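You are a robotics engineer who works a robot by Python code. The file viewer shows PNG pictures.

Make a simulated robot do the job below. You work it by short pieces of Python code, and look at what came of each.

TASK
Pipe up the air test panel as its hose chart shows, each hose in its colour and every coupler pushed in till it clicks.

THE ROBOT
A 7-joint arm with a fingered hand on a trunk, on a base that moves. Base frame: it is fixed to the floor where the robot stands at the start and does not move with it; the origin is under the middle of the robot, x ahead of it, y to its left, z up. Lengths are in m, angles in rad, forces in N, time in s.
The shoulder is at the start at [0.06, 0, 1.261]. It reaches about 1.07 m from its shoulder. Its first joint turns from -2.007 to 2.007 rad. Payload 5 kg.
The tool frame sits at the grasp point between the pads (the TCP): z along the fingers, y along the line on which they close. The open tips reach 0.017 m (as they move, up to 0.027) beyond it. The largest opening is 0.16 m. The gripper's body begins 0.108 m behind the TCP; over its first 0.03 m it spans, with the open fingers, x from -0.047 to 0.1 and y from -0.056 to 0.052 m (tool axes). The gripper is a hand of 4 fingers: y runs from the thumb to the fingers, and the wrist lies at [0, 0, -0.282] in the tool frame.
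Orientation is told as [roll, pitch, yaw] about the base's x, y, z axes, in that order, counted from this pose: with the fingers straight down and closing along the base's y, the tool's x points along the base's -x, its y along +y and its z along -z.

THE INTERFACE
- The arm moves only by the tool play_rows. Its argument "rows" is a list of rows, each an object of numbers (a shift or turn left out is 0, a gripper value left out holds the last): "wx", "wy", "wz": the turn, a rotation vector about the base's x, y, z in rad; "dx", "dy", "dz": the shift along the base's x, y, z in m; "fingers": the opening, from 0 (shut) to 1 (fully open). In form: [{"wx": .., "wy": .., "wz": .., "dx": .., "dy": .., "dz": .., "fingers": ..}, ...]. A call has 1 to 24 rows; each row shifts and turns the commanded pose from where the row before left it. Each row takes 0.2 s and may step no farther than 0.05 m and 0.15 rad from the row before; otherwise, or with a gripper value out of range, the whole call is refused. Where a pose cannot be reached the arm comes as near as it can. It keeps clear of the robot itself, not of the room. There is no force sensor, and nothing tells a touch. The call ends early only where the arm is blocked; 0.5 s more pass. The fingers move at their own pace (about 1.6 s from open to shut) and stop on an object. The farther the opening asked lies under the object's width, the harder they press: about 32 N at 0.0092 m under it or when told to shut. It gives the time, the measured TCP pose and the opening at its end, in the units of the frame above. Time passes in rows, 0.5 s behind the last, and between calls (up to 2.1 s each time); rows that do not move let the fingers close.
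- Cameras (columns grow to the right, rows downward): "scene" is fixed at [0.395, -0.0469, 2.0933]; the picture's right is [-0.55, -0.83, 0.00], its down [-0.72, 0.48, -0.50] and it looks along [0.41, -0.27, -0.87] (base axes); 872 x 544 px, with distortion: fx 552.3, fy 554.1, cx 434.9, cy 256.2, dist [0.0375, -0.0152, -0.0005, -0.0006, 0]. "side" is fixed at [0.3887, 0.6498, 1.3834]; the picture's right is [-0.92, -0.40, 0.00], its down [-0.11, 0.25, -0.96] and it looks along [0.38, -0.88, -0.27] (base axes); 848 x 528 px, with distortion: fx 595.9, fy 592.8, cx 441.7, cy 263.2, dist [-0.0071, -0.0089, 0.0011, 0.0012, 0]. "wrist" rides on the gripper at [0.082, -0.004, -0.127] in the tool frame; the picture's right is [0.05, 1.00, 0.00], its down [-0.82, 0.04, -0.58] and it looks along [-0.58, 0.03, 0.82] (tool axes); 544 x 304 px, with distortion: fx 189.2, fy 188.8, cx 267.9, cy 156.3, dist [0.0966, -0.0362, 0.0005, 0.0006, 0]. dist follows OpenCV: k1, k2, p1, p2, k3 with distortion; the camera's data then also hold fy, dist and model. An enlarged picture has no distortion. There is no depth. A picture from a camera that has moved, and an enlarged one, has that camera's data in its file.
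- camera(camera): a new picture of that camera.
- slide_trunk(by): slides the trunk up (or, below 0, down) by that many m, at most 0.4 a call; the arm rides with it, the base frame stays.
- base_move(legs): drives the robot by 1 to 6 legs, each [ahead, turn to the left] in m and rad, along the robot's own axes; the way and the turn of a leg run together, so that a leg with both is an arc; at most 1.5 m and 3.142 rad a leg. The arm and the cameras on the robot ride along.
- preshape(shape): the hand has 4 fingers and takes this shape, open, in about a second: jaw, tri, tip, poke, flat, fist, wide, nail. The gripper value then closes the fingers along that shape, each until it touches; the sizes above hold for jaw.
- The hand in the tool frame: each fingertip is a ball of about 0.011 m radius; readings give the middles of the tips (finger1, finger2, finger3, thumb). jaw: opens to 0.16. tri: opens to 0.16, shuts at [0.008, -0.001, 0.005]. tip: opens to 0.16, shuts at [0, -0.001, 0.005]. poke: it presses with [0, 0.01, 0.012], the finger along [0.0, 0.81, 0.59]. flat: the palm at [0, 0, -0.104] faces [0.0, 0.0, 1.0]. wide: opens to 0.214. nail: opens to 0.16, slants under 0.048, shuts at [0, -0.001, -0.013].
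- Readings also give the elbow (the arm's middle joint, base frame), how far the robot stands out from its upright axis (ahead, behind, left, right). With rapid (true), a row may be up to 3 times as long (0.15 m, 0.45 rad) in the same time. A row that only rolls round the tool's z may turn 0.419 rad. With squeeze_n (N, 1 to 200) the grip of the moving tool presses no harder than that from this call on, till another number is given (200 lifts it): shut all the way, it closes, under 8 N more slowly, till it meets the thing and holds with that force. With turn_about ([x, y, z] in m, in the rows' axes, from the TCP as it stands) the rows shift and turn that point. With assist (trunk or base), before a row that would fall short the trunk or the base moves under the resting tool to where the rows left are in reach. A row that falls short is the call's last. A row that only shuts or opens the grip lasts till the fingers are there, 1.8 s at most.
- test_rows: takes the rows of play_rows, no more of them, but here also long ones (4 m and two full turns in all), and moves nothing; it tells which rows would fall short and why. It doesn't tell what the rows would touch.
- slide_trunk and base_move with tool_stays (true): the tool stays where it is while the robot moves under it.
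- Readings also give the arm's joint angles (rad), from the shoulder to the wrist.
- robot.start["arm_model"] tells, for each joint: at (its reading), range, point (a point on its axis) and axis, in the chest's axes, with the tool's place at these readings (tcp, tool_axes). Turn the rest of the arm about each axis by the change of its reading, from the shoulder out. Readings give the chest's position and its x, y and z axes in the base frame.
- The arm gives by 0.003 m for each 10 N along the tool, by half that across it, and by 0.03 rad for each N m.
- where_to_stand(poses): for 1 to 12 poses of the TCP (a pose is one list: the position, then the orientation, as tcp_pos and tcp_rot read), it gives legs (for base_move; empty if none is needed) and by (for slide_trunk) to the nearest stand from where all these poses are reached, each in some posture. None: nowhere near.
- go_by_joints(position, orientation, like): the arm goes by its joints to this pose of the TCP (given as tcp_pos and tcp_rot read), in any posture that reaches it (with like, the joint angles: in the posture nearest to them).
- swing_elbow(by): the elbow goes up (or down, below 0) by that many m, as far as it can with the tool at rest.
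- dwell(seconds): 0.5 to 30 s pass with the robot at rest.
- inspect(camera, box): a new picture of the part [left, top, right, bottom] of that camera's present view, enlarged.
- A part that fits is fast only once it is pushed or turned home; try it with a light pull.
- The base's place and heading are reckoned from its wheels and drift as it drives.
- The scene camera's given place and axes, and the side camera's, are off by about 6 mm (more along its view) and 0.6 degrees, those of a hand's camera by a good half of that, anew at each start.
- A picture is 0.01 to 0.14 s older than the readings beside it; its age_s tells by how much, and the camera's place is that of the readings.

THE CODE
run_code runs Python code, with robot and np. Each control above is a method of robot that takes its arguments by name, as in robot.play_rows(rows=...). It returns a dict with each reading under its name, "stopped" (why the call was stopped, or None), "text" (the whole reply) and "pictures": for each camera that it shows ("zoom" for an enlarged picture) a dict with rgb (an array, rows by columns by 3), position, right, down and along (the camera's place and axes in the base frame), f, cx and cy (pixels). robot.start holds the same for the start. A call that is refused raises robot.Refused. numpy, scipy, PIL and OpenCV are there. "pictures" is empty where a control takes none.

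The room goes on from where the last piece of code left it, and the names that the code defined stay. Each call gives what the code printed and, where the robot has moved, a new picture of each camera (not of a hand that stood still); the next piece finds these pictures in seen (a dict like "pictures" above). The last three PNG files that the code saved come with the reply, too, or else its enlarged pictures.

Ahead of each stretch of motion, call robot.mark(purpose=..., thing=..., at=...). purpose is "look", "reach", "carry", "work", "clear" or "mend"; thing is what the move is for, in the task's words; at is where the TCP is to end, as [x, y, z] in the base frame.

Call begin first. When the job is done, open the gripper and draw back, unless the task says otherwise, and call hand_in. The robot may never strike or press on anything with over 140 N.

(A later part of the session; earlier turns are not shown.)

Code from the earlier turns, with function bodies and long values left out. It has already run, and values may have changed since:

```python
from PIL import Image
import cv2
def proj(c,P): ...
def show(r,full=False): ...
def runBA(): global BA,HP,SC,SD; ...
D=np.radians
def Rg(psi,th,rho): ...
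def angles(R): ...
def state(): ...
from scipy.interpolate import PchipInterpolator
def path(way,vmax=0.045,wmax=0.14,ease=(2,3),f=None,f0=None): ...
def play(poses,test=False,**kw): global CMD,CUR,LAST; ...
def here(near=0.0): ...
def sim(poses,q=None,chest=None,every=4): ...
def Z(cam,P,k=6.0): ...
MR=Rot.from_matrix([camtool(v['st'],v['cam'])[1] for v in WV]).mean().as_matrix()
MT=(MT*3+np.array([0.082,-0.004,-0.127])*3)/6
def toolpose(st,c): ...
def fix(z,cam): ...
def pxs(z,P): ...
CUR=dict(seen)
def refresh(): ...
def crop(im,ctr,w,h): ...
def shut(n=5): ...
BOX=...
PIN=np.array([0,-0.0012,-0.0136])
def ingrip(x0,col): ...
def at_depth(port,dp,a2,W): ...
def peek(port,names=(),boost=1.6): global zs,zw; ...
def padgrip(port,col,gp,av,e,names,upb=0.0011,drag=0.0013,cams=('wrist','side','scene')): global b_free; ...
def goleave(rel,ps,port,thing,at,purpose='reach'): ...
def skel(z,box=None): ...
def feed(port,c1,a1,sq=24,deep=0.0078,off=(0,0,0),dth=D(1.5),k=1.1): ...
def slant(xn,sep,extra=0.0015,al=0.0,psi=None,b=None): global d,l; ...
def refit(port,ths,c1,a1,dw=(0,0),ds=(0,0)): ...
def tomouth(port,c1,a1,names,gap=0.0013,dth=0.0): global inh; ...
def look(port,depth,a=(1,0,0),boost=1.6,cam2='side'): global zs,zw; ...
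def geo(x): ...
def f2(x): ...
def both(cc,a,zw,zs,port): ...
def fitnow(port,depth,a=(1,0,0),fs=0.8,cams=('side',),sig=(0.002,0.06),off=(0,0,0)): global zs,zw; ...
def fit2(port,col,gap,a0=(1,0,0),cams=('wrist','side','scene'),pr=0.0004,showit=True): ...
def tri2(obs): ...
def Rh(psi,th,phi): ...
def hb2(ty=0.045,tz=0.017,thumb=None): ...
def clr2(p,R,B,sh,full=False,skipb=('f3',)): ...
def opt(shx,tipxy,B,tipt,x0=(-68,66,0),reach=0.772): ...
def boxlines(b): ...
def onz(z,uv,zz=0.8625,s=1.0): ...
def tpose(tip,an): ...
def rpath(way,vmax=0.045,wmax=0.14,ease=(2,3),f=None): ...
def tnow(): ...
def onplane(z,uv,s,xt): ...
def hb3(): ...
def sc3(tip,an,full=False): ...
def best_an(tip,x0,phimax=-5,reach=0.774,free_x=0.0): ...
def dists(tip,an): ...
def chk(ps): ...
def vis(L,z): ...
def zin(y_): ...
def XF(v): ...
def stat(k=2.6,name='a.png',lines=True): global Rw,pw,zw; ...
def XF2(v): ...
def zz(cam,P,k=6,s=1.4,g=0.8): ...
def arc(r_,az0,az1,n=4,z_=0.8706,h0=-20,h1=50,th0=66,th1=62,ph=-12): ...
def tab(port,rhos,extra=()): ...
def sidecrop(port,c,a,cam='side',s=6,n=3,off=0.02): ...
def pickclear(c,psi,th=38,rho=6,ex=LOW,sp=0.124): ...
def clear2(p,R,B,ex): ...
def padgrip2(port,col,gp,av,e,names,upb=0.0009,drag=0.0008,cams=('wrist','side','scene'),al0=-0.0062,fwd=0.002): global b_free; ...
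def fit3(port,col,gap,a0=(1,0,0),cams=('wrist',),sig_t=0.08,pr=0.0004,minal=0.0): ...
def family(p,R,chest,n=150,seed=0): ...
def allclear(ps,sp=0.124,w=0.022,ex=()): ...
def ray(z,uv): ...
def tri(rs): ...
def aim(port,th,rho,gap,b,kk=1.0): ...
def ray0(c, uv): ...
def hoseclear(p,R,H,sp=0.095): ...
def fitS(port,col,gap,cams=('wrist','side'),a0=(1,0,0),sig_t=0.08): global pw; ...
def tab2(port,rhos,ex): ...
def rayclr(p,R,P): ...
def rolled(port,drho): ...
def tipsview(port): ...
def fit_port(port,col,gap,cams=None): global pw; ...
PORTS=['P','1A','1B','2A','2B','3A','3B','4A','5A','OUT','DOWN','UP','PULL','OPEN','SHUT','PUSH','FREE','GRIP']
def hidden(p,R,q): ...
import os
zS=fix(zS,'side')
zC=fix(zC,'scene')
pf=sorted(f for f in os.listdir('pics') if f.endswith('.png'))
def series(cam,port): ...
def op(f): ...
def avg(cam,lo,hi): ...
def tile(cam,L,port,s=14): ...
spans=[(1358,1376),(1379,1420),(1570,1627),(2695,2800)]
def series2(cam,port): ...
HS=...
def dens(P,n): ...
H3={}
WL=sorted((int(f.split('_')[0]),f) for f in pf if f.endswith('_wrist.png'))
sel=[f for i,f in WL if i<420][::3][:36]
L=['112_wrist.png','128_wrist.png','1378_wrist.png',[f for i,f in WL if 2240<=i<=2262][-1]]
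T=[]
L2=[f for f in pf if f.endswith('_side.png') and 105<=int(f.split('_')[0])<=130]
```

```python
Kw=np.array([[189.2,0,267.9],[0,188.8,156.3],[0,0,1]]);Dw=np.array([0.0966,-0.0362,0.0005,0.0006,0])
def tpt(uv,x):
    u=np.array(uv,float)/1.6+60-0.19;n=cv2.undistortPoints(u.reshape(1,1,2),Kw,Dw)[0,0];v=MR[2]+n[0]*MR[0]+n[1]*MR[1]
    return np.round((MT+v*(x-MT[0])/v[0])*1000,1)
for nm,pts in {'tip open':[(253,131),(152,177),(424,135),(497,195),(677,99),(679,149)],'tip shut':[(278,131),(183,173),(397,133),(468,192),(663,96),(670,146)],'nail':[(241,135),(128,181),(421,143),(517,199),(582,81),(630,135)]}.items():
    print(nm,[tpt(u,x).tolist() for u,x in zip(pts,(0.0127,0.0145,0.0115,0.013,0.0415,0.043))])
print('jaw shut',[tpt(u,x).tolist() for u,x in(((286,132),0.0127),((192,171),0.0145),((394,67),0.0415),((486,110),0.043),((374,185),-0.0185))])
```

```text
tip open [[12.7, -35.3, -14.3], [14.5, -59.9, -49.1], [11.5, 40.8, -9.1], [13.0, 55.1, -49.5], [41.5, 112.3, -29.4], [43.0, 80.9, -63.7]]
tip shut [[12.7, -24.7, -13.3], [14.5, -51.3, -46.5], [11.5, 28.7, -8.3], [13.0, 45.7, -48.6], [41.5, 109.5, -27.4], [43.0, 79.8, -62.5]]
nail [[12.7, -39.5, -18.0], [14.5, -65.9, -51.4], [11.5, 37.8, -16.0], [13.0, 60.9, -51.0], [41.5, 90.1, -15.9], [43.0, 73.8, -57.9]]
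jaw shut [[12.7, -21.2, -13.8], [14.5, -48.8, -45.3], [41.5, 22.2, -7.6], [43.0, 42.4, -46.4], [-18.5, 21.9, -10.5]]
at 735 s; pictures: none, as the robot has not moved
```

```python
def seg(a,b,r0,r1,n,name): return [(name,np.array(a,float)+(np.array(b,float)-np.array(a,float))*t,r0+(r1-r0)*t) for t in np.linspace(0,1,n)]
def disc(c,r,hl,name): return [(name,np.array(c,float)+[s*(hl-r*0.62),0,0],r*1.03) for s in(-1,1)]
def model(shape,w,sp):
    k=w/2;B=[]
    tt=[0,-12-k,4.5];td=[0,-23.5-0.8*k,-13.7];tm=[0,-50-0.66*k,-47];tb=[0,-36,-105]
    B+=seg(tt,td,12,12,4,'th')+disc(td,12.4,12.7,'thk')+seg(td,tm,12.5,13.5,5,'th2')+disc(tm,14,14.5,'thm')+seg(tm,tb,15,16,6,'th3')
    def fing(x,nm):
        ft=[x,10+k,5.5];fd=[x,27.5+0.9*k,-8.6];fm=[x,45+0.7*k,-49];fb=[x,40,-104]
        return seg(ft,fd,11,11,4,nm)+disc(fd,11,11.5,nm+'k')+seg(fd,fm,11.5,12,6,nm+'2')+disc(fm,12.5,13,nm+'m')+seg(fm,fb,13.5,14,6,nm+'3')
    B+=fing(0,'f2')
    for x,nm in((30,'f1'),(-30,'f3')):
        if shape=='jaw': B+=fing(x,nm)
        else:
            t=(sp-95)/29;ft=np.array([x,sp,4.5-t*18.5]);fd=np.array([x,90+t*22,-16-t*13.4]);fm=np.array([x,73.8+t*7,-58-t*5.7]);fb=[x,40,-104]
            B+=seg(ft,fd,11,11,4,nm)+disc(fd,11,11.5,nm+'k')+seg(fd,fm,11.5,12,6,nm+'2')+disc(fm,12.5,13,nm+'m')+seg(fm,fb,13.5,14,6,nm+'3')
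    B+=[('palm',np.array([0,0,-138.]),44),('palm',np.array([0,-25,-125.]),30),('palm',np.array([-22,28,-125.]),27),('palm',np.array([22,28,-125.]),27),('box',np.array([-58,0,-150.]),20),('cam',(MT-0.010*MR[2])*1000,15),('stalk',np.array([60,-3,-140.]),10)]
    B+=seg([0,0,-175],[0,0,-225],33,40,3,'flange')+[('wrist',np.array([0,0,-275.]),62)]
    return [b[0] for b in B],np.array([b[1] for b in B])/1000,np.array([b[2] for b in B])/1000
OTH=[n for n in PORTS if n!='1B'];OY=np.array([HP[n][1:] for n in OTH])
BL=np.array([b[0::2] for b in BOX.values()]);BH=np.array([b[1::2] for b in BOX.values()]);BN=list(BOX)
HN=[n for n in H3];HPTS=np.vstack([H3[n][(6 if n=='1B' else 0)::2] for n in HN]);HID=sum([[n]*len(H3[n][(6 if n=='1B' else 0)::2]) for n in HN],[]);HID=np.array(HID)
def sd_(q): return np.linalg.norm(np.maximum(q,0),axis=-1)+np.minimum(q.max(-1),0)
def hard(p,R,M):
    N,C,r=M;P=p+C@R.T
    d1=sd_(np.maximum(BL[None]-P[:,None],P[:,None]-BH[None]))-r[:,None]
    rad=np.linalg.norm(P[:,None,1:]-OY[None],axis=2)
    d2=np.minimum(*[sd_(np.stack([rad-rr,np.broadcast_to((x0-P[:,0])[:,None],rad.shape)],-1)) for rr,x0 in((0.007,0.9245),(0.0046,0.9165))])-r[:,None]
    d=np.hstack([d1,d2]);i,j=np.unravel_index(d.argmin(),d.shape);return round(float(d[i,j])*1000,1),N[i],(BN+OTH)[j]
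def soft(p,R,M):
    N,C,r=M;P=p+C@R.T;d=np.linalg.norm(P[:,None]-HPTS[None],axis=2)-r[:,None]-0.0022;o={}
    for n in HN:
        dd=d[:,HID==n];m=dd.min()
        if m<0: o[n]=(int(round(-m*1000)),N[np.unravel_index(dd.argmin(),dd.shape)[0]])
    return o
PT_=np.array([0,-0.001,0.005])
for shape in('tip','jaw'):
    Mo=model(shape,20,124);Mc=model(shape,14,96);res=[]
    for back in(0.018,0.021):
      for psi in range(-25,26,5):
        for th in range(30,86,5):
          for rho in range(-40,46,5):
            R=Rg(D(psi),D(th),D(rho));p=HP['1B']+[-back,0,0]-R@PT_
            a=hard(p,R,Mo)
            if a[0]<1.5: continue
            b=hard(p,R,Mc)
            if b[0]<1.5: continue
            s=soft(p,R,Mo);res.append((sum(v[0] for v in s.values()),back,psi,th,rho,a,b,s))
    print(shape,len(res))
    for r_ in sorted(res,key=lambda t:t[0])[:10]: print(r_)
    print(' best hard:')
    for r_ in sorted(res,key=lambda t:-min(t[5][0],t[6][0]))[:6]: print(r_)
```

```text
tip 302
(6, 0.021, 0, 75, 35, (5.4, 'thk', '1A'), (6.6, 'thk', '1A'), {'UP': (1, 'palm'), '2A': (5, 'palm'), 'DOWN': (0, 'th3')})
(7, 0.021, 0, 80, 30, (5.2, 'thk', '1A'), (6.6, 'thk', '1A'), {'DOWN': (4, 'th3'), '2B': (2, 'th3'), '1A': (1, 'f33')})
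(8, 0.021, 0, 75, 30, (3.8, 'thk', '1A'), (5.3, 'thk', '1A'), {'2A': (5, 'palm'), 'DOWN': (1, 'th3'), '1A': (2, 'th2')})
(8, 0.021, 5, 70, 40, (8.0, 'thk', '1A'), (8.5, 'f2', 'term'), {'2A': (5, 'palm'), 'DOWN': (3, 'th3')})
(9, 0.021, 0, 75, 40, (7.4, 'thk', '1A'), (8.2, 'thk', '1A'), {'UP': (1, 'palm'), '2A': (5, 'palm'), 'DOWN': (0, 'th3'), '2B': (3, 'th3')})
(10, 0.018, 0, 80, 30, (4.2, 'thk', '1A'), (5.7, 'thk', '1A'), {'2A': (2, 'palm'), 'DOWN': (4, 'th3'), '2B': (2, 'th3'), '1A': (2, 'f33')})
(10, 0.021, -5, 80, 30, (3.0, 'thk', '1A'), (4.5, 'thk', '1A'), {'UP': (4, 'palm'), '2A': (5, 'palm'), '2B': (1, 'th3')})
(10, 0.021, 0, 80, 35, (6.9, 'thk', '1A'), (8.0, 'thk', '1A'), {'DOWN': (4, 'th3'), '2B': (6, 'th3')})
(11, 0.018, 5, 70, 40, (5.3, 'f2', 'term'), (5.5, 'f2', 'term'), {'2A': (7, 'palm'), 'DOWN': (4, 'th3')})
(11, 0.018, 5, 75, 35, (5.1, 'f2', 'term'), (5.4, 'f2', 'term'), {'2A': (2, 'th3'), 'DOWN': (9, 'th3')})
 best hard:
(13, 0.021, 0, 75, 45, (9.6, 'th', 'term'), (9.6, 'th', 'term'), {'UP': (1, 'palm'), '2A': (4, 'palm'), 'DOWN': (1, 'th3'), '2B': (6, 'th3'), 'PULL': (1, 'f12')})
(19, 0.021, 0, 80, 45, (9.6, 'th', 'term'), (9.6, 'th', 'term'), {'DOWN': (6, 'th3'), '2B': (13, 'th3'), 'PULL': (0, 'f12')})
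(23, 0.021, 0, 85, 40, (9.6, 'th', 'term'), (9.6, 'th', 'term'), {'DOWN': (9, 'th3'), '2B': (13, 'th3'), '1A': (1, 'f33')})
(25, 0.021, 0, 85, 45, (9.6, 'th', 'term'), (9.6, 'th', 'term'), {'DOWN': (10, 'th3'), '2B': (15, 'th3')})
(14, 0.021, 0, 80, 40, (9.0, 'thk', '1A'), (9.6, 'th', 'term'), {'DOWN': (5, 'th3'), '2B': (9, 'th3')})
(25, 0.021, 0, 85, 35, (8.5, 'thk', '1A'), (9.5, 'thk', '1A'), {'DOWN': (8, 'th3'), '2B': (12, 'th3'), '1A': (5, 'f33')})
jaw 250
(9, 0.021, 0, 75, 35, (1.9, 'f1', 'term'), (1.9, 'f1', 'term'), {'UP': (1, 'palm'), '2A': (5, 'palm'), 'DOWN': (0, 'th3'), '1B': (3, 'f3m')})
(9, 0.021, 0, 75, 40, (1.9, 'f1', 'term'), (1.9, 'f1', 'term'), {'UP': (1, 'palm'), '2A': (5, 'palm'), 'DOWN': (0, 'th3'), '2B': (3, 'th3')})
(12, 0.021, 0, 75, 45, (1.9, 'f1', 'term'), (1.9, 'f1', 'term'), {'UP': (1, 'palm'), '2A': (4, 'palm'), 'DOWN': (1, 'th3'), '2B': (6, 'th3')})
(14, 0.021, -5, 80, 40, (4.2, 'f3k', '2A'), (4.0, 'f1', 'term'), {'UP': (2, 'palm'), '2A': (3, 'palm'), '2B': (8, 'th3'), '1B': (1, 'f3m')})
(15, 0.021, 0, 75, 30, (1.9, 'f1', 'term'), (1.9, 'f1', 'term'), {'2A': (5, 'palm'), 'DOWN': (1, 'th3'), '1A': (2, 'th2'), '1B': (7, 'f3m')})
(17, 0.021, -5, 80, 45, (3.9, 'f1', 'term'), (3.7, 'f1', 'term'), {'UP': (1, 'palm'), '2A': (4, 'palm'), 'DOWN': (0, 'palm'), '2B': (12, 'th3')})
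(19, 0.021, -5, 80, 35, (4.5, 'f1', 'term'), (4.3, 'f1', 'term'), {'UP': (3, 'palm'), '2A': (4, 'palm'), '2B': (5, 'th3'), '1A': (1, 'f33'), '1B': (6, 'f3m')})
(22, 0.021, -10, 85, 45, (5.9, 'f3k', '2A'), (5.6, 'f1', 'term'), {'UP': (4, 'palm'), '2A': (4, 'palm'), 'DOWN': (1, 'palm'), '2B': (13, 'th3')})
(25, 0.021, -5, 75, 40, (1.7, 'f1', 'term'), (1.5, 'f1', 'term'), {'UP': (12, 'palm'), '2A': (11, 'palm'), 'DOWN': (2, 'palm'), '2B': (0, 'th3')})
(25, 0.021, -5, 80, 30, (3.0, 'thk', '1A'), (4.5, 'thk', '1A'), {'UP': (4, 'palm'), '2A': (5, 'palm'), '2B': (1, 'th3'), '1A': (5, 'f33'), '1B': (10, 'f3m')})
 best hard:
(28, 0.021, -10, 85, 40, (5.8, 'f3k', '2A'), (6.1, 'f1', 'term'), {'UP': (3, 'palm'), '2A': (4, 'palm'), 'DOWN': (1, 'palm'), '2B': (12, 'th3'), '1A': (4, 'f33'), '1B': (4, 'f3m')})
(22, 0.021, -10, 85, 45, (5.9, 'f3k', '2A'), (5.6, 'f1', 'term'), {'UP': (4, 'palm'), '2A': (4, 'palm'), 'DOWN': (1, 'palm'), '2B': (13, 'th3')})
(43, 0.021, -15, 85, 40, (5.4, 'th', 'term'), (5.7, 'f1', 'term'), {'UP': (16, 'palm'), '2A': (11, 'palm'), 'DOWN': (2, 'palm'), '2B': (9, 'th3'), '1A': (2, 'f33'), '1B': (3, 'f32')})
(28, 0.021, 5, 85, 10, (5.4, 'f2k', '2A'), (5.9, 'f1', 'term'), {'2A': (4, 'th3'), 'DOWN': (10, 'th3'), '1A': (11, 'th2'), '1B': (3, 'f23')})
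(29, 0.021, 5, 85, 15, (5.3, 'f3k', '2A'), (6.2, 'f1', 'term'), {'2A': (7, 'f32'), 'DOWN': (11, 'th3'), '1A': (8, 'th2'), '1B': (3, 'f33')})
(54, 0.021, -15, 85, -35, (5.2, 'th', 'term'), (5.8, 'th', 'term'), {'UP': (9, 'palm'), '2A': (13, 'palm'), 'DOWN': (1, 'th3'), '2B': (10, 'f23'), '1A': (10, 'f13'), '1B': (11, 'f12')})
at 735 s; pictures: none, as the robot has not moved
```

```python
out={}
for shape in('tip','jaw'):
    Mo=model(shape,20,124);Mc=model(shape,14,96);res=[]
    for back in(0.021,0.024):
      for psi in range(-25,26,5):
        for th in range(25,66,5):
          for rho in range(-40,46,5):
            R=Rg(D(psi),D(th),D(rho));p=HP['1B']+[-back,0,0]-R@PT_
            a=hard(p,R,Mo)
            if a[0]<1.0: continue
            b=hard(p,R,Mc)
            if b[0]<1.0: continue
            s=soft(p,R,Mo);res.append((sum(v[0] for v in s.values()),back,psi,th,rho,a,b,s))
    out[shape]=res;print(shape,len(res))
    for r_ in sorted([r_ for r_ in res if r_[4]<=20],key=lambda t:t[0])[:9]: print(r_)
    print(' rolled:')
    for r_ in sorted([r_ for r_ in res if r_[4]>20],key=lambda t:t[0])[:5]: print(r_)
```

```text
tip 314
(16, 0.024, -25, 40, -10, (3.7, 'th', 'term'), (4.7, 'f1', '2B'), {'UP': (8, 'th3'), 'DOWN': (7, 'palm'), '1A': (1, 'f32'), 'PULL': (0, 'f13')})
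(17, 0.024, -25, 35, -10, (3.7, 'th', 'term'), (2.9, 'f1', '2B'), {'UP': (11, 'th3'), 'DOWN': (1, 'palm'), 'PULL': (5, 'f13')})
(18, 0.024, -25, 40, -15, (3.9, 'th', 'term'), (5.1, 'th', 'term'), {'UP': (11, 'th3'), 'DOWN': (0, 'th3'), '1A': (6, 'f3m'), 'PULL': (1, 'f13')})
(19, 0.024, -20, 45, -5, (2.2, 'thk', '1A'), (3.2, 'f1', '2B'), {'UP': (5, 'palm'), 'DOWN': (13, 'th3'), '1B': (1, 'f3k')})
(19, 0.024, -5, 55, 10, (1.2, 'th2', '1A'), (2.6, 'th2', '1A'), {'UP': (12, 'th3'), 'DOWN': (5, 'th3'), '1A': (2, 'th2')})
(19, 0.024, -5, 60, 10, (1.4, 'thk', '1A'), (3.0, 'th2', '1A'), {'UP': (13, 'th3'), 'DOWN': (2, 'th3'), '1A': (4, 'th2')})
(19, 0.024, -5, 65, 10, (1.4, 'thk', '1A'), (3.5, 'th2', '1A'), {'UP': (10, 'th3'), 'DOWN': (0, 'th3'), '1A': (6, 'th2'), '1B': (3, 'f32')})
(21, 0.024, -25, 35, -15, (3.9, 'th', 'term'), (4.1, 'f1', '2B'), {'UP': (13, 'th3'), '1A': (1, 'f3m'), 'PULL': (7, 'f13')})
(21, 0.024, -25, 65, -15, (1.0, 'thk', '1A'), (2.7, 'thk', '1A'), {'UP': (8, 'palm'), '2A': (2, 'palm'), 'DOWN': (3, 'palm'), '1B': (8, 'f22')})
 rolled:
(9, 0.024, 10, 65, 45, (5.1, 'f1k', 'PULL'), (7.1, 'f1', 'pawl'), {'2A': (3, 'th3'), 'DOWN': (4, 'th3'), '2B': (1, 'th3'), 'PULL': (1, 'f12')})
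(11, 0.021, 10, 65, 45, (3.8, 'f1k', 'PULL'), (6.7, 'f1', 'pawl'), {'2A': (5, 'th3'), 'DOWN': (6, 'th3')})
(14, 0.024, 5, 65, 40, (7.7, 'thk', '1A'), (8.5, 'thk', '1A'), {'UP': (4, 'palm'), '2A': (10, 'th3'), '1A': (0, 'th2'), 'PULL': (0, 'f12')})
(14, 0.024, 10, 60, 45, (1.8, 'f1k', 'PULL'), (7.5, 'f1', 'pawl'), {'UP': (3, 'palm'), '2A': (9, 'th3'), 'DOWN': (1, 'th3'), 'PULL': (1, 'f12')})
(15, 0.024, 10, 65, 40, (4.9, 'f1', 'shut'), (10.3, 'f2', 'term'), {'2A': (8, 'th3'), 'DOWN': (6, 'th3'), 'PULL': (1, 'f1m')})
jaw 113
(25, 0.024, -25, 40, -15, (2.7, 'f1', 'term'), (1.4, 'f1', 'term'), {'UP': (11, 'th3'), '2A': (8, 'f32'), 'DOWN': (0, 'th3'), '1A': (5, 'f3m'), '1B': (1, 'f32')})
(28, 0.024, -25, 65, -15, (1.0, 'thk', '1A'), (2.7, 'thk', '1A'), {'UP': (8, 'palm'), '2A': (3, 'f3m'), 'DOWN': (3, 'palm'), '2B': (3, 'f3m'), '1A': (3, 'f33'), '1B': (8, 'f22')})
(29, 0.024, -20, 45, -20, (2.1, 'f1', 'term'), (1.1, 'f1', 'term'), {'UP': (12, 'th3'), '2A': (11, 'f32'), '1A': (6, 'f33'), '1B': (0, 'f22')})
(31, 0.024, -25, 40, -20, (2.9, 'f1k', '2A'), (1.9, 'f1', 'term'), {'UP': (15, 'th3'), '2A': (9, 'f32'), '1A': (6, 'f3m'), 'PULL': (1, 'f13')})
(33, 0.024, -25, 65, -20, (3.2, 'thk', '1A'), (4.7, 'thk', '1A'), {'UP': (10, 'th3'), '2A': (2, 'f22'), 'DOWN': (3, 'palm'), '2B': (6, 'f33'), '1A': (2, 'f23'), '1B': (10, 'f22')})
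(33, 0.024, -20, 65, -15, (2.6, 'thk', '1A'), (4.2, 'thk', '1A'), {'UP': (11, 'th3'), '2A': (3, 'f32'), 'DOWN': (3, 'th3'), '2B': (3, 'f3m'), '1A': (5, 'f33'), '1B': (8, 'f22')})
(34, 0.024, -25, 45, -15, (3.9, 'th', 'term'), (3.2, 'f1', 'term'), {'UP': (9, 'th3'), '2A': (9, 'f32'), 'DOWN': (8, 'th3'), '1A': (8, 'f3m')})
(34, 0.024, -25, 60, -15, (2.2, 'thk', '1A'), (3.8, 'thk', '1A'), {'UP': (7, 'th3'), '2A': (5, 'f32'), 'DOWN': (6, 'palm'), '2B': (1, 'f3m'), '1A': (9, 'f33'), '1B': (6, 'f22')})
(34, 0.024, -20, 50, -5, (1.4, 'thk', '1A'), (1.5, 'f1', 'term'), {'UP': (5, 'th3'), '2A': (7, 'f32'), 'DOWN': (13, 'th3'), '1A': (4, 'f3m'), '1B': (5, 'f32')})
 rolled:
at 735 s; pictures: none, as the robot has not moved
```

```python
import time as _t
N0,C0,r0_=model('tip',20,124);_,C1,_=model('tip',21,124);dC=C1-C0
def Mw(w): return N0,C0+dC*(w-20),r0_
# the rest of the red loop, too
extra_=dens([H3['OUT'][-1],[0.74,-0.21,0.955],[0.715,-0.215,0.95],[0.71,-0.195,0.96],[0.745,-0.175,0.98],H3['P'][-1]],24)
HPA=np.vstack([HPTS,extra_]);HIA=np.r_[HID,['loop']*24];HNA=HN+['loop'];HM=[HIA==n for n in HNA]
from scipy.spatial.distance import cdist
def poses(v,n=30):
    back,psi,th,rho=v[:4];R=Rg(D(psi),D(th),D(rho));p=HP['1B']+[-back/1000,0,0]-R@PT_
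    K=[np.r_[p,psi,th,rho,22]]
    for i,dx in enumerate((0.025,0.06,0.11,0.17,0.245)):
        w=v[4+6*i:10+6*i];K.append(np.r_[p[0]-dx,p[1]+w[0]/1000,p[2]+w[1]/1000,psi+w[2],th+w[3],rho+w[4],np.clip(w[5],22,100)])
    K=np.array(K);Y=PchipInterpolator([0,0.025,0.06,0.11,0.17,0.245],K)(np.linspace(0,1,n)**1.25*0.245)
    return Y,K
def cost(v,detail=False):
    Y,K=poses(v);c=0;det=[]
    for k,y in enumerate(Y):
        R=Rg(*D(y[3:6]));M=Mw(y[6]);P=y[:3]+M[1]@R.T
        d=cdist(P,HPA)-M[2][:,None]-0.0022-0.003;pen=np.maximum(-d.min(0),0);pp=np.array([pen[m].max() for m in HM])*1000
        hd=hard(y[:3],R,M) if (k<14 or k%3==0) else (99,'','')
        c+=(pp**1.3).sum()*(3 if k==0 else 1)+max(0,(5.5 if k<3 else 8)-hd[0])**2*15
        if detail: det.append((k,np.round(y,3).tolist(),hd,{n:(round(x-3),M[0][d[:,m].min(1).argmin()]) for n,x,m in zip(HNA,pp,HM) if x>3}))
    c+=np.abs(np.diff(K[:,1:3],axis=0)).sum()*150+np.abs(np.diff(K[:,3:6],axis=0)).sum()*0.35+np.abs(np.diff(K[:,6])).sum()*0.05
    c+=max(0,abs(v[1])-6)**2*5+max(0,v[0]-21)**2*50+max(0,v[2]-80)**2*5
    return (c,det) if detail else c
def cem(v0,sig,T,seed=0):
    rng=np.random.default_rng(seed);v=np.array(v0,float);best=cost(v);t0=_t.time();s=1.0
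    while _t.time()-t0<T:
        m=rng.random(len(v))<rng.choice([0.08,0.2,0.5]);u=v+m*sig*rng.standard_normal(len(v))*rng.choice([0.3,1,2]);c=cost(u)
        if c<best: v,best=u,c
    return v,best
sig=np.r_[0.5,2,3,3,np.tile([5,5,3,3,4,10],5)]
def init(psi,th,rho,w,slope):
    z=-Rg(D(psi),D(th),D(rho))[:,2];v=[21,psi,th,rho]
    for dx in(25,60,110,170,245): v+=[z[1]/-z[0]*dx*slope,z[2]/-z[0]*dx*slope,0,0,0,w]
    return np.array(v,float)
RES=[]
for k,(psi,th,rho,w,sl) in enumerate(((0,75,35,50,1),(5,68,42,60,1),(0,72,35,35,0.5))):
    v,c=cem(init(psi,th,rho,w,sl),sig,16,k);RES.append((c,v));print(round(c),np.round(v[:4],1))
```

```text
327 [20.5  3.1 74.  36.3]
297 [20.7  6.3 69.  40.7]
300 [20.9  2.7 75.  33.5]
at 735 s; pictures: none, as the robot has not moved
```

```python
RES2=[]
for k,(c,v) in enumerate(sorted(RES,key=lambda t:t[0])[:2]):
    v,c=cem(v,sig,25,10+k);RES2.append((c,v))
for c,v in RES2:
    c,det=cost(v,True);print(round(c),np.round(v[:4],1))
    for d_ in det[::2]: print('  ',d_)
```

```text
251 [21.   5.8 69.5 40.5]
   (0, [0.922, -0.294, 0.946, 5.831, 69.49, 40.543, 22.0], (8.0, 'f2', 'term'), {'2A': (4, 'palm'), 'DOWN': (4, 'th3')})
   (2, [0.913, -0.28, 0.942, 7.53, 71.657, 35.107, 49.066], (8.6, 'th', '1A'), {'2B': (6, 'th3')})
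   (4, [0.902, -0.266, 0.941, 9.128, 74.707, 32.066, 74.156], (23.3, 'th', '1A'), {})
   (6, [0.888, -0.26, 0.948, 9.231, 78.768, 36.609, 74.567], (19.2, 'f1', 'PULL'), {'PULL': (5, 'f1k')})
   (8, [0.873, -0.256, 0.973, 9.016, 83.694, 53.1, 67.564], (32.9, 'th', '1A'), {'PULL': (7, 'f3k')})
   (10, [0.857, -0.256, 0.985, 8.795, 85.27, 59.396, 65.686], (46.5, 'th', '1A'), {})
   (12, [0.841, -0.269, 0.986, 8.597, 84.936, 56.209, 78.53], (47.5, 'thm', 'bench'), {})
   (14, [0.824, -0.288, 0.987, 8.395, 84.255, 52.038, 95.336], (99, '', ''), {})
   (16, [0.806, -0.294, 0.989, 8.197, 83.22, 50.884, 99.806], (99, '', ''), {})
   (18, [0.787, -0.295, 0.994, 8.036, 80.72, 50.926, 97.765], (56.6, 'thm', 'bench'), {})
   (20, [0.768, -0.296, 1.0, 7.852, 77.335, 50.981, 95.096], (99, '', ''), {})
   (22, [0.749, -0.296, 1.004, 7.538, 74.303, 51.003, 94.059], (99, '', ''), {})
   (24, [0.729, -0.291, 1.006, 6.667, 71.695, 51.002, 94.529], (74.2, 'thm', 'bench'), {})
   (26, [0.708, -0.28, 1.009, 5.147, 69.166, 50.999, 95.862], (99, '', ''), {})
   (28, [0.688, -0.266, 1.01, 3.135, 66.748, 50.99, 98.294], (99, '', ''), {})
236 [21.1  2.2 75.7 33.7]
   (0, [0.922, -0.294, 0.946, 2.17, 75.715, 33.724, 22.0], (5.9, 'thk', '1A'), {'2A': (1, 'th3'), 'DOWN': (4, 'th3'), '2B': (1, 'th3')})
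   (2, [0.913, -0.273, 0.938, 9.567, 73.835, 33.509, 22.0], (6.4, 'th', '1A'), {'2B': (9, 'th3')})
   (4, [0.901, -0.253, 0.934, 16.113, 73.12, 33.428, 22.0], (10.9, 'f2', '1A'), {})
   (6, [0.888, -0.252, 0.944, 15.505, 75.621, 37.981, 29.903], (8.9, 'f1', 'PULL'), {})
   (8, [0.873, -0.256, 0.979, 11.242, 84.39, 53.861, 57.458], (32.3, 'th', '1A'), {'PULL': (2, 'f3k')})
   (10, [0.857, -0.259, 0.991, 9.559, 87.615, 59.791, 67.417], (47.0, 'th', '1A'), {})
   (12, [0.841, -0.261, 0.978, 9.583, 84.115, 54.815, 53.78], (47.5, 'thm', 'bench'), {})
   (14, [0.823, -0.263, 0.962, 9.614, 79.395, 48.304, 35.028], (99, '', ''), {})
   (16, [0.805, -0.266, 0.957, 9.478, 77.701, 46.513, 27.217], (99, '', ''), {})
   (18, [0.787, -0.27, 0.959, 7.927, 77.405, 46.684, 24.367], (44.6, 'thm', 'bench'), {})
   (20, [0.768, -0.275, 0.961, 5.778, 77.203, 46.908, 22.524], (99, '', ''), {})
   (22, [0.748, -0.276, 0.963, 4.59, 76.854, 46.995, 22.03], (99, '', ''), {})
   (24, [0.729, -0.276, 0.964, 4.121, 76.219, 46.993, 23.325], (50.9, 'thm', 'bench'), {})
   (26, [0.708, -0.276, 0.965, 3.762, 75.328, 46.982, 26.522], (99, '', ''), {})
   (28, [0.687, -0.276, 0.966, 3.559, 74.221, 46.954, 31.578], (99, '', ''), {})
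at 735 s; pictures: none, as the robot has not moved
```

```python
from scipy.ndimage import map_coordinates
pf=sorted(f for f in os.listdir('pics') if f.endswith('.png'))
FR={cam:[(i,op(f)) for i,f in sorted((int(f.split('_')[0]),f) for f in pf if f.endswith('_'+cam+'.png')) if i>250] for cam in('side','scene')}
def track(cam,port):
    c=fix(CUR[cam],cam);u=proj(c,HP[port]+[-0.016,0,0])[0];d=proj(c,HP[port]+[-0.017,0,0])[0]-u;n=np.array([-d[1],d[0]]);n/=np.linalg.norm(n);k=c['f']/((HP[port]-c['position'])@c['along'])/1000
    al,lt=np.meshgrid(np.arange(-21,18,1.0),np.arange(-3,3.1,1.5));X=u[0]+al*d[0]+lt*n[0]*k;Y=u[1]+al*d[1]+lt*n[1]*k
    x0,y0=int(u[0])-20,int(u[1])-20
    def prof(im,s=0): 
        sub=im[y0:y0+41,x0:x0+41].astype(float);return np.stack([map_coordinates(sub[...,j],[Y+s*d[1]-y0,X+s*d[0]-x0],order=3).mean(0) for j in range(3)],1)
    ref=np.mean([prof(im) for i,im in FR[cam][-2:]],0);g=np.gradient(ref,axis=0);out=[]
    for i,im in FR[cam][::2]:
        p=prof(im);A=np.c_[ref.ravel(),np.ones(ref.size),-g.ravel()];s,*_=np.linalg.lstsq(A,p.ravel(),rcond=None);e=np.std(A@s-p.ravel())/ref.std()
        if e<0.14 and 0.6<s[0]<1.6: out.append((i,s[2]/s[0]))
    return np.array(out)
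for n in PORTS:
    s=n.ljust(5)
    for cam in('side','scene'):
        t=track(cam,n)
        if len(t)<2: s+=' | %s few'%cam;continue
        ch=np.array_split(t,min(8,len(t)));s+=' | %s from %d first %s: '%(cam,t[0,0],np.round(t[:2,1],1))+' '.join('%.1f'%np.median(c_[:,1]) for c_ in ch)
    print(s)
```

```text
P     | side from 2418 first [-0.2 -0.1]: -0.1 -0.2 -0.3 -0.4 -0.5 -0.3 -0.0 0.0 | scene from 2419 first [-0.1 -0.1]: -0.1 -0.1 -0.1 0.0 -0.0 -0.1 -0.0
1A    | side from 2003 first [-0.1 -0.1]: -0.1 -0.2 0.0 -0.3 -0.3 -0.1 -0.2 0.0 | scene from 2523 first [0.1 0.1]: 0.1 0.1 0.0 -0.0
1B    | side from 1253 first [-1.  -0.9]: -0.9 0.1 0.0 -0.0 -0.0 0.1 -0.1 -0.2 | scene from 1254 first [-0.4 -0.3]: -0.3 0.2 0.2 0.3 0.2 0.1 0.1 0.0
2A    | side from 1371 first [-0.4 -0.3]: -0.3 -0.2 -0.4 -0.3 -0.3 -0.5 -0.1 -0.0 | scene from 1070 first [0.2 0.2]: 0.4 0.3 0.2 0.3 0.3 -0.0 0.0 0.1
2B    | side from 2619 first [0. 0.]: 0.0 0.0 | scene from 957 first [-0.1 -0.2]: -0.1 -0.3 -0.9 -0.4 -0.4 -0.3 -0.3 -0.3
3A    | side from 701 first [-0.1 -0.1]: -0.2 -0.0 -0.1 -0.3 -0.3 -0.1 -0.1 -0.1 | scene from 720 first [-0.3 -0.3]: -0.2 -0.2 -0.2 -0.2 -0.1 -0.1 -0.1 -0.0
3B    | side from 496 first [-0.1 -0. ]: -0.1 -0.1 -0.1 -0.1 -0.2 0.0 -0.0 -0.1 | scene from 497 first [-0.   0.2]: 0.2 0.1 0.2 0.2 0.2 0.0 0.1 0.1
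4A    | side from 2238 first [0.1 0.1]: 0.1 0.1 0.1 0.0 0.0 0.0 0.0 0.0 | scene from 1739 first [0.6 0.6]: 0.6 0.7 0.5 0.2 0.2 0.2 0.3 0.3
5A    | side from 2222 first [-0.1 -0. ]: -0.0 -0.1 -0.0 -0.2 -0.1 -0.1 -0.1 0.0 | scene from 310 first [-0.4 -0.4]: -0.0 0.1 0.1 0.0 0.0 0.0 0.0 0.0
OUT   | side from 2619 first [ 0. -0.]: 0.0 -0.0 | scene few
DOWN  | side from 2522 first [-0.  -0.1]: -0.0 -0.1 -0.1 0.0 -0.0 | scene from 2523 first [-0.3 -0.3]: -0.3 -0.3 -0.3 -0.0
UP    | side from 2309 first [0.1 0. ]: 0.1 0.0 0.0 -0.0 0.1 0.0 -0.0 -0.0 | scene from 2309 first [-0.2 -0.2]: -0.2 -0.2 -0.2 -0.3 -0.2 -0.1 -0.1 -0.0
PULL  | side from 2203 first [-0.2 -0. ]: -0.1 -0.1 -0.1 -0.0 -0.1 -0.1 -0.0 0.0 | scene from 2215 first [-0.1 -0. ]: -0.0 -0.0 0.0 -0.1 -0.0 -0.0 -0.0 0.0
OPEN  | side from 2080 first [-0.1 -0.1]: -0.1 -0.1 -0.1 -0.1 -0.1 -0.1 -0.0 -0.0 | scene from 2080 first [-0. -0.]: -0.0 -0.0 0.1 0.0 0.0 0.0 -0.2 -0.0
SHUT  | side from 1845 first [0.  0.1]: 0.1 0.2 0.1 0.1 0.1 0.1 0.2 -0.0 | scene from 1831 first [-0.2 -0.2]: -0.1 -0.1 -0.2 -0.2 -0.2 -0.2 -0.2 -0.2
PUSH  | side from 1845 first [0.1 0.2]: 0.2 0.1 0.1 0.1 0.1 0.1 0.2 -0.0 | scene from 1730 first [0.1 0. ]: 0.1 0.1 0.1 -0.0 -0.0 0.0 -0.0 -0.0
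FREE  | side from 1617 first [0. 0.]: 0.0 -0.1 -0.1 -0.1 -0.0 0.0 0.0 -0.1 | scene from 1618 first [-0.2 -0.1]: 0.1 0.1 0.1 0.1 0.0 0.0 0.1 0.1
GRIP  | side from 848 first [-0.1 -0.1]: -0.1 -0.1 -0.1 -0.2 -0.1 -0.1 -0.1 -0.1 | scene from 830 first [0.2 0.2]: 0.3 0.2 0.1 0.1 0.0 0.1 0.0 0.0
at 735 s; pictures: none, as the robot has not moved
```

```python
FIN=np.array([19.5,4,73,38.])
WG=np.array([{'1A':4,'1B':1.5,'PULL':0.25,'OPEN':0.25,'SHUT':0.25}.get(n,1.0) for n in HNA])
def full(u):
    v=list(FIN)
    for i in range(5): v+=[u[4*i],u[4*i+1],0,0,np.clip(u[4*i+2],-3,14),u[4*i+3]]
    return np.array(v,float)
def cost2(u,detail=False):
    Y,K=poses(full(u));c=0;det=[]
    for k,y in enumerate(Y):
        R=Rg(*D(y[3:6]));M=Mw(y[6]);P=y[:3]+M[1]@R.T
        d=cdist(P,HPA)-M[2][:,None]-0.0022-0.003;pen=np.maximum(-d.min(0),0);pp=np.array([pen[m].max() for m in HM])*1000
        hd=hard(y[:3],R,M) if (k<14 or k%3==0) else (99,'','')
        c+=(WG*pp**1.3).sum()+max(0,(5.5 if k<3 else 8)-hd[0])**2*15
        if detail: det.append((k,np.round(y,3).tolist(),hd,{n:(round(x-3),M[0][d[:,m].min(1).argmin()]) for n,x,m in zip(HNA,pp,HM) if x>3}))
    dx=-np.diff(K[:,0]);sl=np.diff(K[:,1:3],axis=0)/dx[:,None]
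    c+=np.abs(np.diff(sl,axis=0)).sum()*25+np.abs(np.diff(K[:,5])).sum()*1+np.abs(np.diff(K[:,6])).sum()*0.15
    return (c,det) if detail else c
def opt(u0,T,seed):
    rng=np.random.default_rng(seed);u=np.array(u0,float);best=cost2(u);t0=_t.time();sg=np.tile([5,5,3,8],5)
    while _t.time()-t0<T:
        m=rng.random(len(u))<rng.choice([0.1,0.25,0.5]);w=u+m*sg*rng.standard_normal(len(u))*rng.choice([0.3,1,2]);c=cost2(w)
        if c<best: u,best=w,c
    return best,u
starts=[[12,-2,0,60, 20,12,3,70, 5,35,8,80, 0,55,8,80, 5,70,8,80],[8,-4,0,40, 15,0,3,40, 18,10,6,30, 15,20,8,25, 15,30,8,25],[5,0,0,55, 10,8,0,65, 8,25,0,60, 0,45,0,50, 0,70,0,50]]
R3=[opt(s,17,i) for i,s in enumerate(starts)]
for c,u in sorted(R3,key=lambda t:t[0]):
    print(round(c),np.round(u).reshape(5,4).tolist())
    for d_ in cost2(u,True)[1][::2]: print('  ',d_)
```

```text
326 [[12.0, 1.0, -6.0, 104.0], [9.0, 23.0, 6.0, 76.0], [4.0, 36.0, 7.0, 86.0], [-4.0, 52.0, 6.0, 71.0], [-6.0, 71.0, 4.0, 72.0]]
   (0, [0.924, -0.294, 0.946, 4.0, 73.0, 38.0, 22.0], (6.9, 'thk', '1A'), {'2A': (3, 'palm'), 'DOWN': (5, 'th3'), '2B': (0, 'th3')})
   (2, [0.915, -0.288, 0.946, 4.0, 73.0, 36.164, 61.008], (8.9, 'th', '1A'), {'2B': (5, 'th3')})
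   (4, [0.903, -0.282, 0.946, 4.0, 73.0, 35.073, 96.598], (20.8, 'th', '1A'), {'2B': (1, 'th3'), 'PULL': (2, 'f12')})
   (6, [0.889, -0.282, 0.95, 4.0, 73.0, 36.352, 95.867], (25.8, 'th', '1A'), {'PULL': (9, 'f12'), 'OPEN': (5, 'f32')})
   (8, [0.875, -0.283, 0.962, 4.0, 73.0, 41.235, 81.456], (30.4, 'th', '1A'), {'UP': (1, 'th3'), '2B': (5, 'th2'), 'PULL': (8, 'f32'), 'OPEN': (8, 'f3')})
   (10, [0.859, -0.285, 0.971, 4.0, 73.0, 43.823, 76.018], (44.1, 'th', '1A'), {'2B': (1, 'thk')})
   (12, [0.842, -0.287, 0.975, 4.0, 73.0, 44.596, 79.724], (52.7, 'thm', 'bench'), {'2B': (1, 'thk')})
   (14, [0.825, -0.288, 0.979, 4.0, 73.0, 45.065, 84.574], (99, '', ''), {})
   (16, [0.807, -0.291, 0.983, 4.0, 73.0, 45.134, 85.424], (99, '', ''), {})
   (18, [0.789, -0.293, 0.988, 4.0, 73.0, 44.854, 80.207], (65.2, 'thm', 'bench'), {})
   (20, [0.77, -0.296, 0.993, 4.0, 73.0, 44.395, 73.385], (99, '', ''), {})
   (22, [0.75, -0.298, 0.999, 4.0, 73.0, 43.949, 70.71], (99, '', ''), {})
   (24, [0.73, -0.298, 1.004, 4.0, 73.0, 43.533, 70.736], (84.3, 'thm', 'bench'), {})
   (26, [0.71, -0.299, 1.009, 4.0, 73.0, 43.09, 70.884], (99, '', ''), {})
   (28, [0.689, -0.299, 1.015, 4.0, 73.0, 42.619, 71.267], (99, '', ''), {})
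332 [[12.0, 1.0, -9.0, 102.0], [12.0, 22.0, 5.0, 71.0], [12.0, 27.0, 7.0, 65.0], [9.0, 27.0, 7.0, -18.0], [8.0, 25.0, 7.0, 30.0]]
   (0, [0.924, -0.294, 0.946, 4.0, 73.0, 38.0, 22.0], (6.9, 'thk', '1A'), {'2A': (3, 'palm'), 'DOWN': (5, 'th3'), '2B': (0, 'th3')})
   (2, [0.915, -0.288, 0.946, 4.0, 73.0, 36.192, 61.203], (9.0, 'th', '1A'), {'2B': (5, 'th3')})
   (4, [0.903, -0.283, 0.947, 4.0, 73.0, 35.078, 96.632], (20.4, 'th', '1A'), {'2B': (1, 'th3'), 'PULL': (3, 'f12')})
   (6, [0.889, -0.282, 0.951, 4.0, 73.0, 36.198, 95.541], (25.2, 'th', '1A'), {'PULL': (10, 'f12'), 'OPEN': (5, 'f32')})
   (8, [0.875, -0.282, 0.962, 4.0, 73.0, 40.615, 79.319], (30.0, 'th', '1A'), {'UP': (2, 'th3'), '2B': (3, 'th2'), 'PULL': (9, 'f32'), 'OPEN': (9, 'f3')})
   (10, [0.859, -0.282, 0.969, 4.0, 73.0, 43.308, 70.331], (44.0, 'th', '1A'), {'UP': (1, 'th3'), '2B': (2, 'thk')})
   (12, [0.842, -0.282, 0.971, 4.0, 73.0, 44.488, 68.195], (51.3, 'thm', 'bench'), {'2B': (1, 'thk')})
   (14, [0.825, -0.282, 0.973, 4.0, 73.0, 45.256, 66.552], (99, '', ''), {})
   (16, [0.807, -0.282, 0.973, 4.0, 73.0, 45.414, 62.114], (99, '', ''), {})
   (18, [0.789, -0.283, 0.973, 4.0, 73.0, 45.383, 46.75], (57.2, 'thm', 'bench'), {})
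   (20, [0.77, -0.284, 0.973, 4.0, 73.0, 45.327, 28.807], (99, '', ''), {})
   (22, [0.75, -0.285, 0.973, 4.0, 73.0, 45.259, 22.001], (99, '', ''), {})
   (24, [0.73, -0.285, 0.972, 4.0, 73.0, 45.162, 22.251], (62.4, 'thm', 'bench'), {})
   (26, [0.71, -0.285, 0.972, 4.0, 73.0, 45.028, 23.64], (99, '', ''), {})
   (28, [0.689, -0.285, 0.971, 4.0, 73.0, 44.862, 27.257], (99, '', ''), {})
350 [[12.0, 0.0, -5.0, 108.0], [13.0, 11.0, -1.0, 63.0], [8.0, 24.0, 2.0, 64.0], [-5.0, 44.0, 1.0, 37.0], [-19.0, 68.0, 1.0, 37.0]]
   (0, [0.924, -0.294, 0.946, 4.0, 73.0, 38.0, 22.0], (6.9, 'thk', '1A'), {'2A': (3, 'palm'), 'DOWN': (5, 'th3'), '2B': (0, 'th3')})
   (2, [0.915, -0.288, 0.946, 4.0, 73.0, 36.456, 61.57], (9.2, 'th', '1A'), {'2B': (5, 'th3')})
   (4, [0.903, -0.282, 0.946, 4.0, 73.0, 35.123, 96.695], (21.4, 'th', '1A'), {'2B': (1, 'th3'), 'PULL': (2, 'f12')})
   (6, [0.889, -0.281, 0.947, 4.0, 73.0, 35.226, 93.693], (26.8, 'th', '1A'), {'PULL': (8, 'f12'), 'OPEN': (5, 'f32')})
   (8, [0.875, -0.281, 0.953, 4.0, 73.0, 36.173, 71.704], (31.3, 'th', '1A'), {'UP': (1, 'th3'), '2B': (5, 'th2'), 'PULL': (6, 'f32'), 'OPEN': (11, 'f3k')})
   (10, [0.859, -0.281, 0.958, 4.0, 73.0, 37.217, 63.045], (44.5, 'th', '1A'), {'UP': (1, 'th3'), '2B': (4, 'th2'), 'PULL': (6, 'f3k'), 'OPEN': (1, 'f3')})
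   (12, [0.842, -0.282, 0.962, 4.0, 73.0, 38.49, 63.47], (49.7, 'thm', 'bench'), {'2B': (4, 'thk')})
   (14, [0.825, -0.284, 0.967, 4.0, 73.0, 39.636, 64.028], (99, '', ''), {})
   (16, [0.807, -0.287, 0.972, 4.0, 73.0, 39.881, 63.308], (99, '', ''), {})
   (18, [0.789, -0.29, 0.978, 4.0, 73.0, 39.498, 54.119], (65.8, 'thm', 'bench'), {})
   (20, [0.77, -0.295, 0.984, 4.0, 73.0, 38.996, 42.101], (99, '', ''), {})
   (22, [0.75, -0.299, 0.991, 4.0, 73.0, 38.799, 37.389], (99, '', ''), {})
   (24, [0.73, -0.303, 0.997, 4.0, 73.0, 38.803, 37.389], (89.6, 'thm', 'bench'), {})
   (26, [0.71, -0.307, 1.004, 4.0, 73.0, 38.824, 37.389], (99, '', ''), {})
   (28, [0.689, -0.31, 1.011, 4.0, 73.0, 38.88, 37.389], (99, '', ''), {})
at 735 s; pictures: none, as the robot has not moved
```

```python
CMD=state();print(CMD[0],np.degrees(angles(CMD[1])))
def W_(x,y,z,rho,w): return np.array([x,y,z]),D(np.array([4,73,rho],float)),w/160
WP=[W_(0.69,-0.295,1.016,43,72),W_(0.79,-0.293,0.988,44.5,80),W_(0.859,-0.285,0.970,43.5,80),W_(0.889,-0.282,0.950,37,92),W_(0.903,-0.283,0.946,36,88),W_(0.915,-0.289,0.946,37,56)]
way=[here(),(np.array([0.635,-0.22,1.06]),D(np.array([4,62,43.])))]+[(p,a) for p,a,w in WP[:2]]
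ps=path(way,ease=(2,3),vmax=0.04,f=0.5)
q=sim(ps,every=2)
for p,R,f in ps:
    M=Mw(80);P=p+M[1]@R.T;d=cdist(P,HPA)-M[2][:,None]-0.0022;print(np.round(p,3),round(d.min()*1000),HIA[d.min(0).argmin()],hard(p,R,M))
rest=[(p,Rg(*a),w) for p,a,w in WP[2:]]+[(np.array([0.932,-0.294,0.946]),Rg(*D(np.array([4,73,38.]))),0.14)]
q=sim(rest,q=q,every=1)
r=play(ps+rest,test=True)
```

```text
[ 0.6287 -0.0949  1.1015] [ 2.7713 44.6267 44.3799]
0 [-1.23  1.21 -1.4   2.39 -0.37 -0.61  2.51] 0.0 elbow [0.22 0.33 1.38] wrist [0.42 0.02 1.24]
2 [-0.99  1.33 -1.34  2.43  0.   -1.1   2.48] 0.0 elbow [0.3  0.29 1.33] wrist [ 0.4  -0.07  1.2 ]
4 [-0.64  1.39 -1.19  2.35  0.34 -1.6   2.47] 0.0 elbow [0.39 0.2  1.3 ] wrist [ 0.38 -0.16  1.15]
6 [-0.36  1.45 -1.09  2.13  0.51 -1.84  2.48] 0.0 elbow [0.43 0.1  1.27] wrist [ 0.4  -0.25  1.09]
8 [-0.34  1.54 -1.09  1.92  0.5  -1.66  2.43] 0.0 elbow [0.44 0.09 1.24] wrist [ 0.46 -0.26  1.06]
10 [-0.34  1.59 -1.11  1.78  0.47 -1.51  2.38] 0.0 elbow [0.44 0.09 1.22] wrist [ 0.51 -0.25  1.05]
11 [-0.34  1.6  -1.12  1.76  0.46 -1.48  2.38] 0.0 elbow [0.44 0.09 1.22] wrist [ 0.52 -0.25  1.05]
[ 0.629 -0.107  1.099] 156 loop (187.6, 'th', 'bench')
[ 0.629 -0.13   1.092] 138 loop (181.6, 'th', 'bench')
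[ 0.63  -0.164  1.081] 114 loop (170.6, 'thm', 'bench')
[ 0.633 -0.198  1.069] 93 loop (156.1, 'thm', 'bench')
[ 0.637 -0.231  1.055] 77 loop (139.3, 'thm', 'bench')
[ 0.651 -0.262  1.041] 64 loop (122.6, 'thm', 'bench')
[ 0.672 -0.287  1.026] 53 loop (105.6, 'thm', 'bench')
[ 0.702 -0.295  1.011] 36 loop (89.4, 'thm', 'bench')
[ 0.737 -0.295  0.999] 14 loop (77.7, 'thm', 'bench')
[ 0.763 -0.294  0.993] -2 loop (70.8, 'thm', 'bench')
[ 0.781 -0.293  0.99 ] 0 loop (67.0, 'thm', 'bench')
[ 0.79  -0.293  0.988] 3 loop (65.4, 'thm', 'bench')
0 [-0.3   1.66 -1.14  1.52  0.41 -1.26  2.33] 0.0 elbow [0.44 0.08 1.2 ] wrist [ 0.59 -0.25  1.03]
1 [-0.24  1.67 -1.12  1.38  0.34 -1.18  2.4 ] 0.0 elbow [0.44 0.06 1.19] wrist [ 0.62 -0.25  1.02]
2 [-0.22  1.68 -1.12  1.31  0.32 -1.13  2.4 ] 0.0 elbow [0.44 0.05 1.19] wrist [ 0.63 -0.25  1.01]
3 [-0.19  1.7  -1.14  1.25  0.32 -1.09  2.38] 0.0 elbow [0.44 0.04 1.18] wrist [ 0.64 -0.26  1.01]
4 [-0.16  1.72 -1.16  1.16  0.3  -1.03  2.36] 0.0 elbow [0.44 0.02 1.17] wrist [ 0.66 -0.26  1.01]
every row is in reach
fingertips at the last pose, as now bent (base frame): [[0.933, -0.371, 1.048], [0.943, -0.365, 1.0], [0.919, -0.407, 1.003], [0.931, -0.221, 0.887]]
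at 735 s; pictures: scene, wrist, side
```

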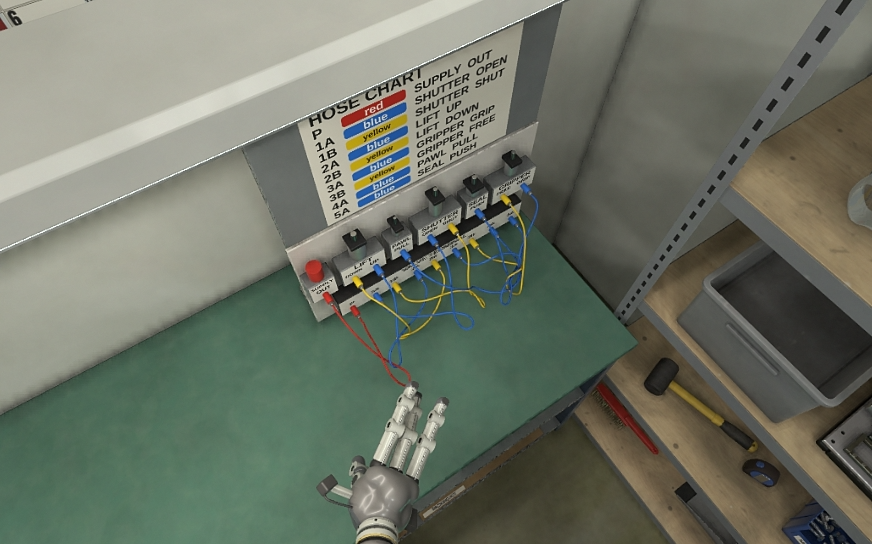

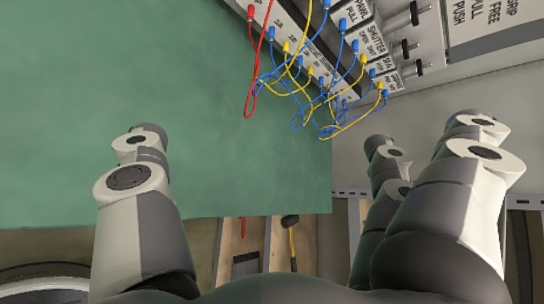

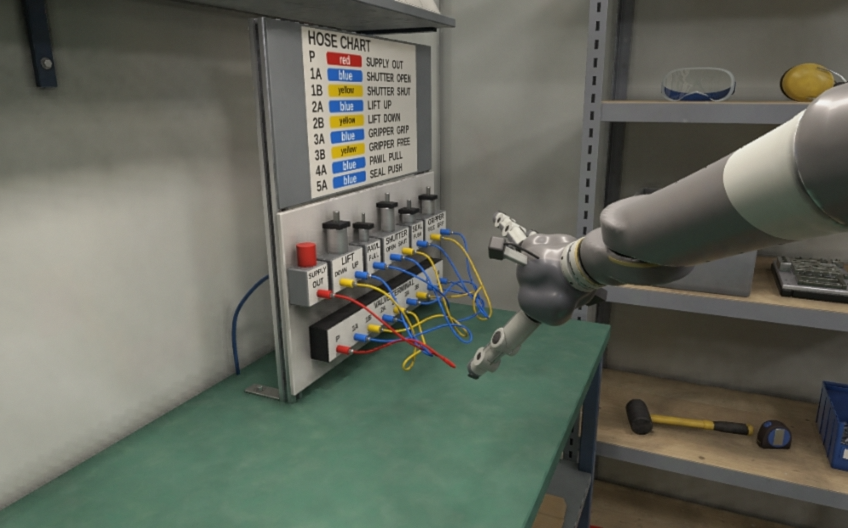

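```python
robot.mark(purpose='mend',thing='yellow hose coupler in 1B, standing 1 mm proud',at=[0.924,-0.294,0.946])
r=robot.preshape(shape='tip');LAST=r;show(r)
way=[here(),(np.array([0.635,-0.22,1.06]),D(np.array([4,62,43.]))),(np.array([0.70,-0.299,1.014]),D(np.array([4,73,43.]))),(np.array([0.80,-0.293,0.985]),D(np.array([4,73,44.5])))]
ps=path(way,ease=(2,3),vmax=0.04,f=0.46)
r=play(ps);show(r);refresh()
pw,Rw=toolpose(LAST,CUR['wrist']);print('cmd-meas',(CMD[0]-pw)*1000)
def modelview(w,sp=124):
    ims=[];N,C,r=model('tip',w,sp);P=pw+C@Rw.T
    for k in('side','scene'):
        z=Z(k,pw+[0.01,0,0],3.2);s=1.5;im=cv2.resize(np.clip(z['rgb']*1.15,0,255).astype(np.uint8),None,fx=s,fy=s,interpolation=cv2.INTER_CUBIC);raw=im.copy()
        for n_,X,rr in zip(N,P,r):
            if n_[-1] in 'km' and n_ not in('palm','cam','stalk') or n_ in('th','f2','f1','f3'):
                u=pxs(z,X)[0];cv2.circle(im,(int((u[0]+.5)*s),int((u[1]+.5)*s)),int(rr*z['f']/((X-z['position'])@z['along'])*s),(255,0,255),1)
        ims.append(crop(im,pxs(z,pw+[0.01,0,0])[0]*s,780,780))
    Image.fromarray(np.hstack(ims)).save('a.png')
modelview(LAST['width']*1000)
```

```text
t 736.4 stop None tcp [ 0.629  -0.0943  1.1005] rot [ 0.938  0.524 -2.492] w 0.1601
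 tips [[0.0301, 0.1242, -0.0142], [0.0011, 0.0915, 0.0058], [-0.0304, 0.1237, -0.0137], [0.0004, -0.0927, 0.0036]]
 q [-1.26, 1.162, -1.4, 2.374, -0.459, -0.503, 2.513] elbow [0.2063, 0.3287, 1.3942] chest [0.003, -0.0019, 1.2474]
t 739.2 stop None tcp [ 0.7996 -0.293   0.9844] rot [ 1.274  0.752 -1.912] w 0.073
 tips [[0.0293, 0.1182, -0.0095], [-0.0009, 0.0469, 0.0053], [-0.0304, 0.1237, -0.0137], [0.0, -0.0495, 0.0041]]
 q [-0.318, 1.613, -1.121, 1.721, 0.454, -1.463, 2.375] elbow [0.4404, 0.0887, 1.2156] chest [0.0026, -0.0011, 1.2494]
cmd-meas [0.5132 0.2623 0.4838]
at 739 s; pictures: scene, wrist, side, a.png
```

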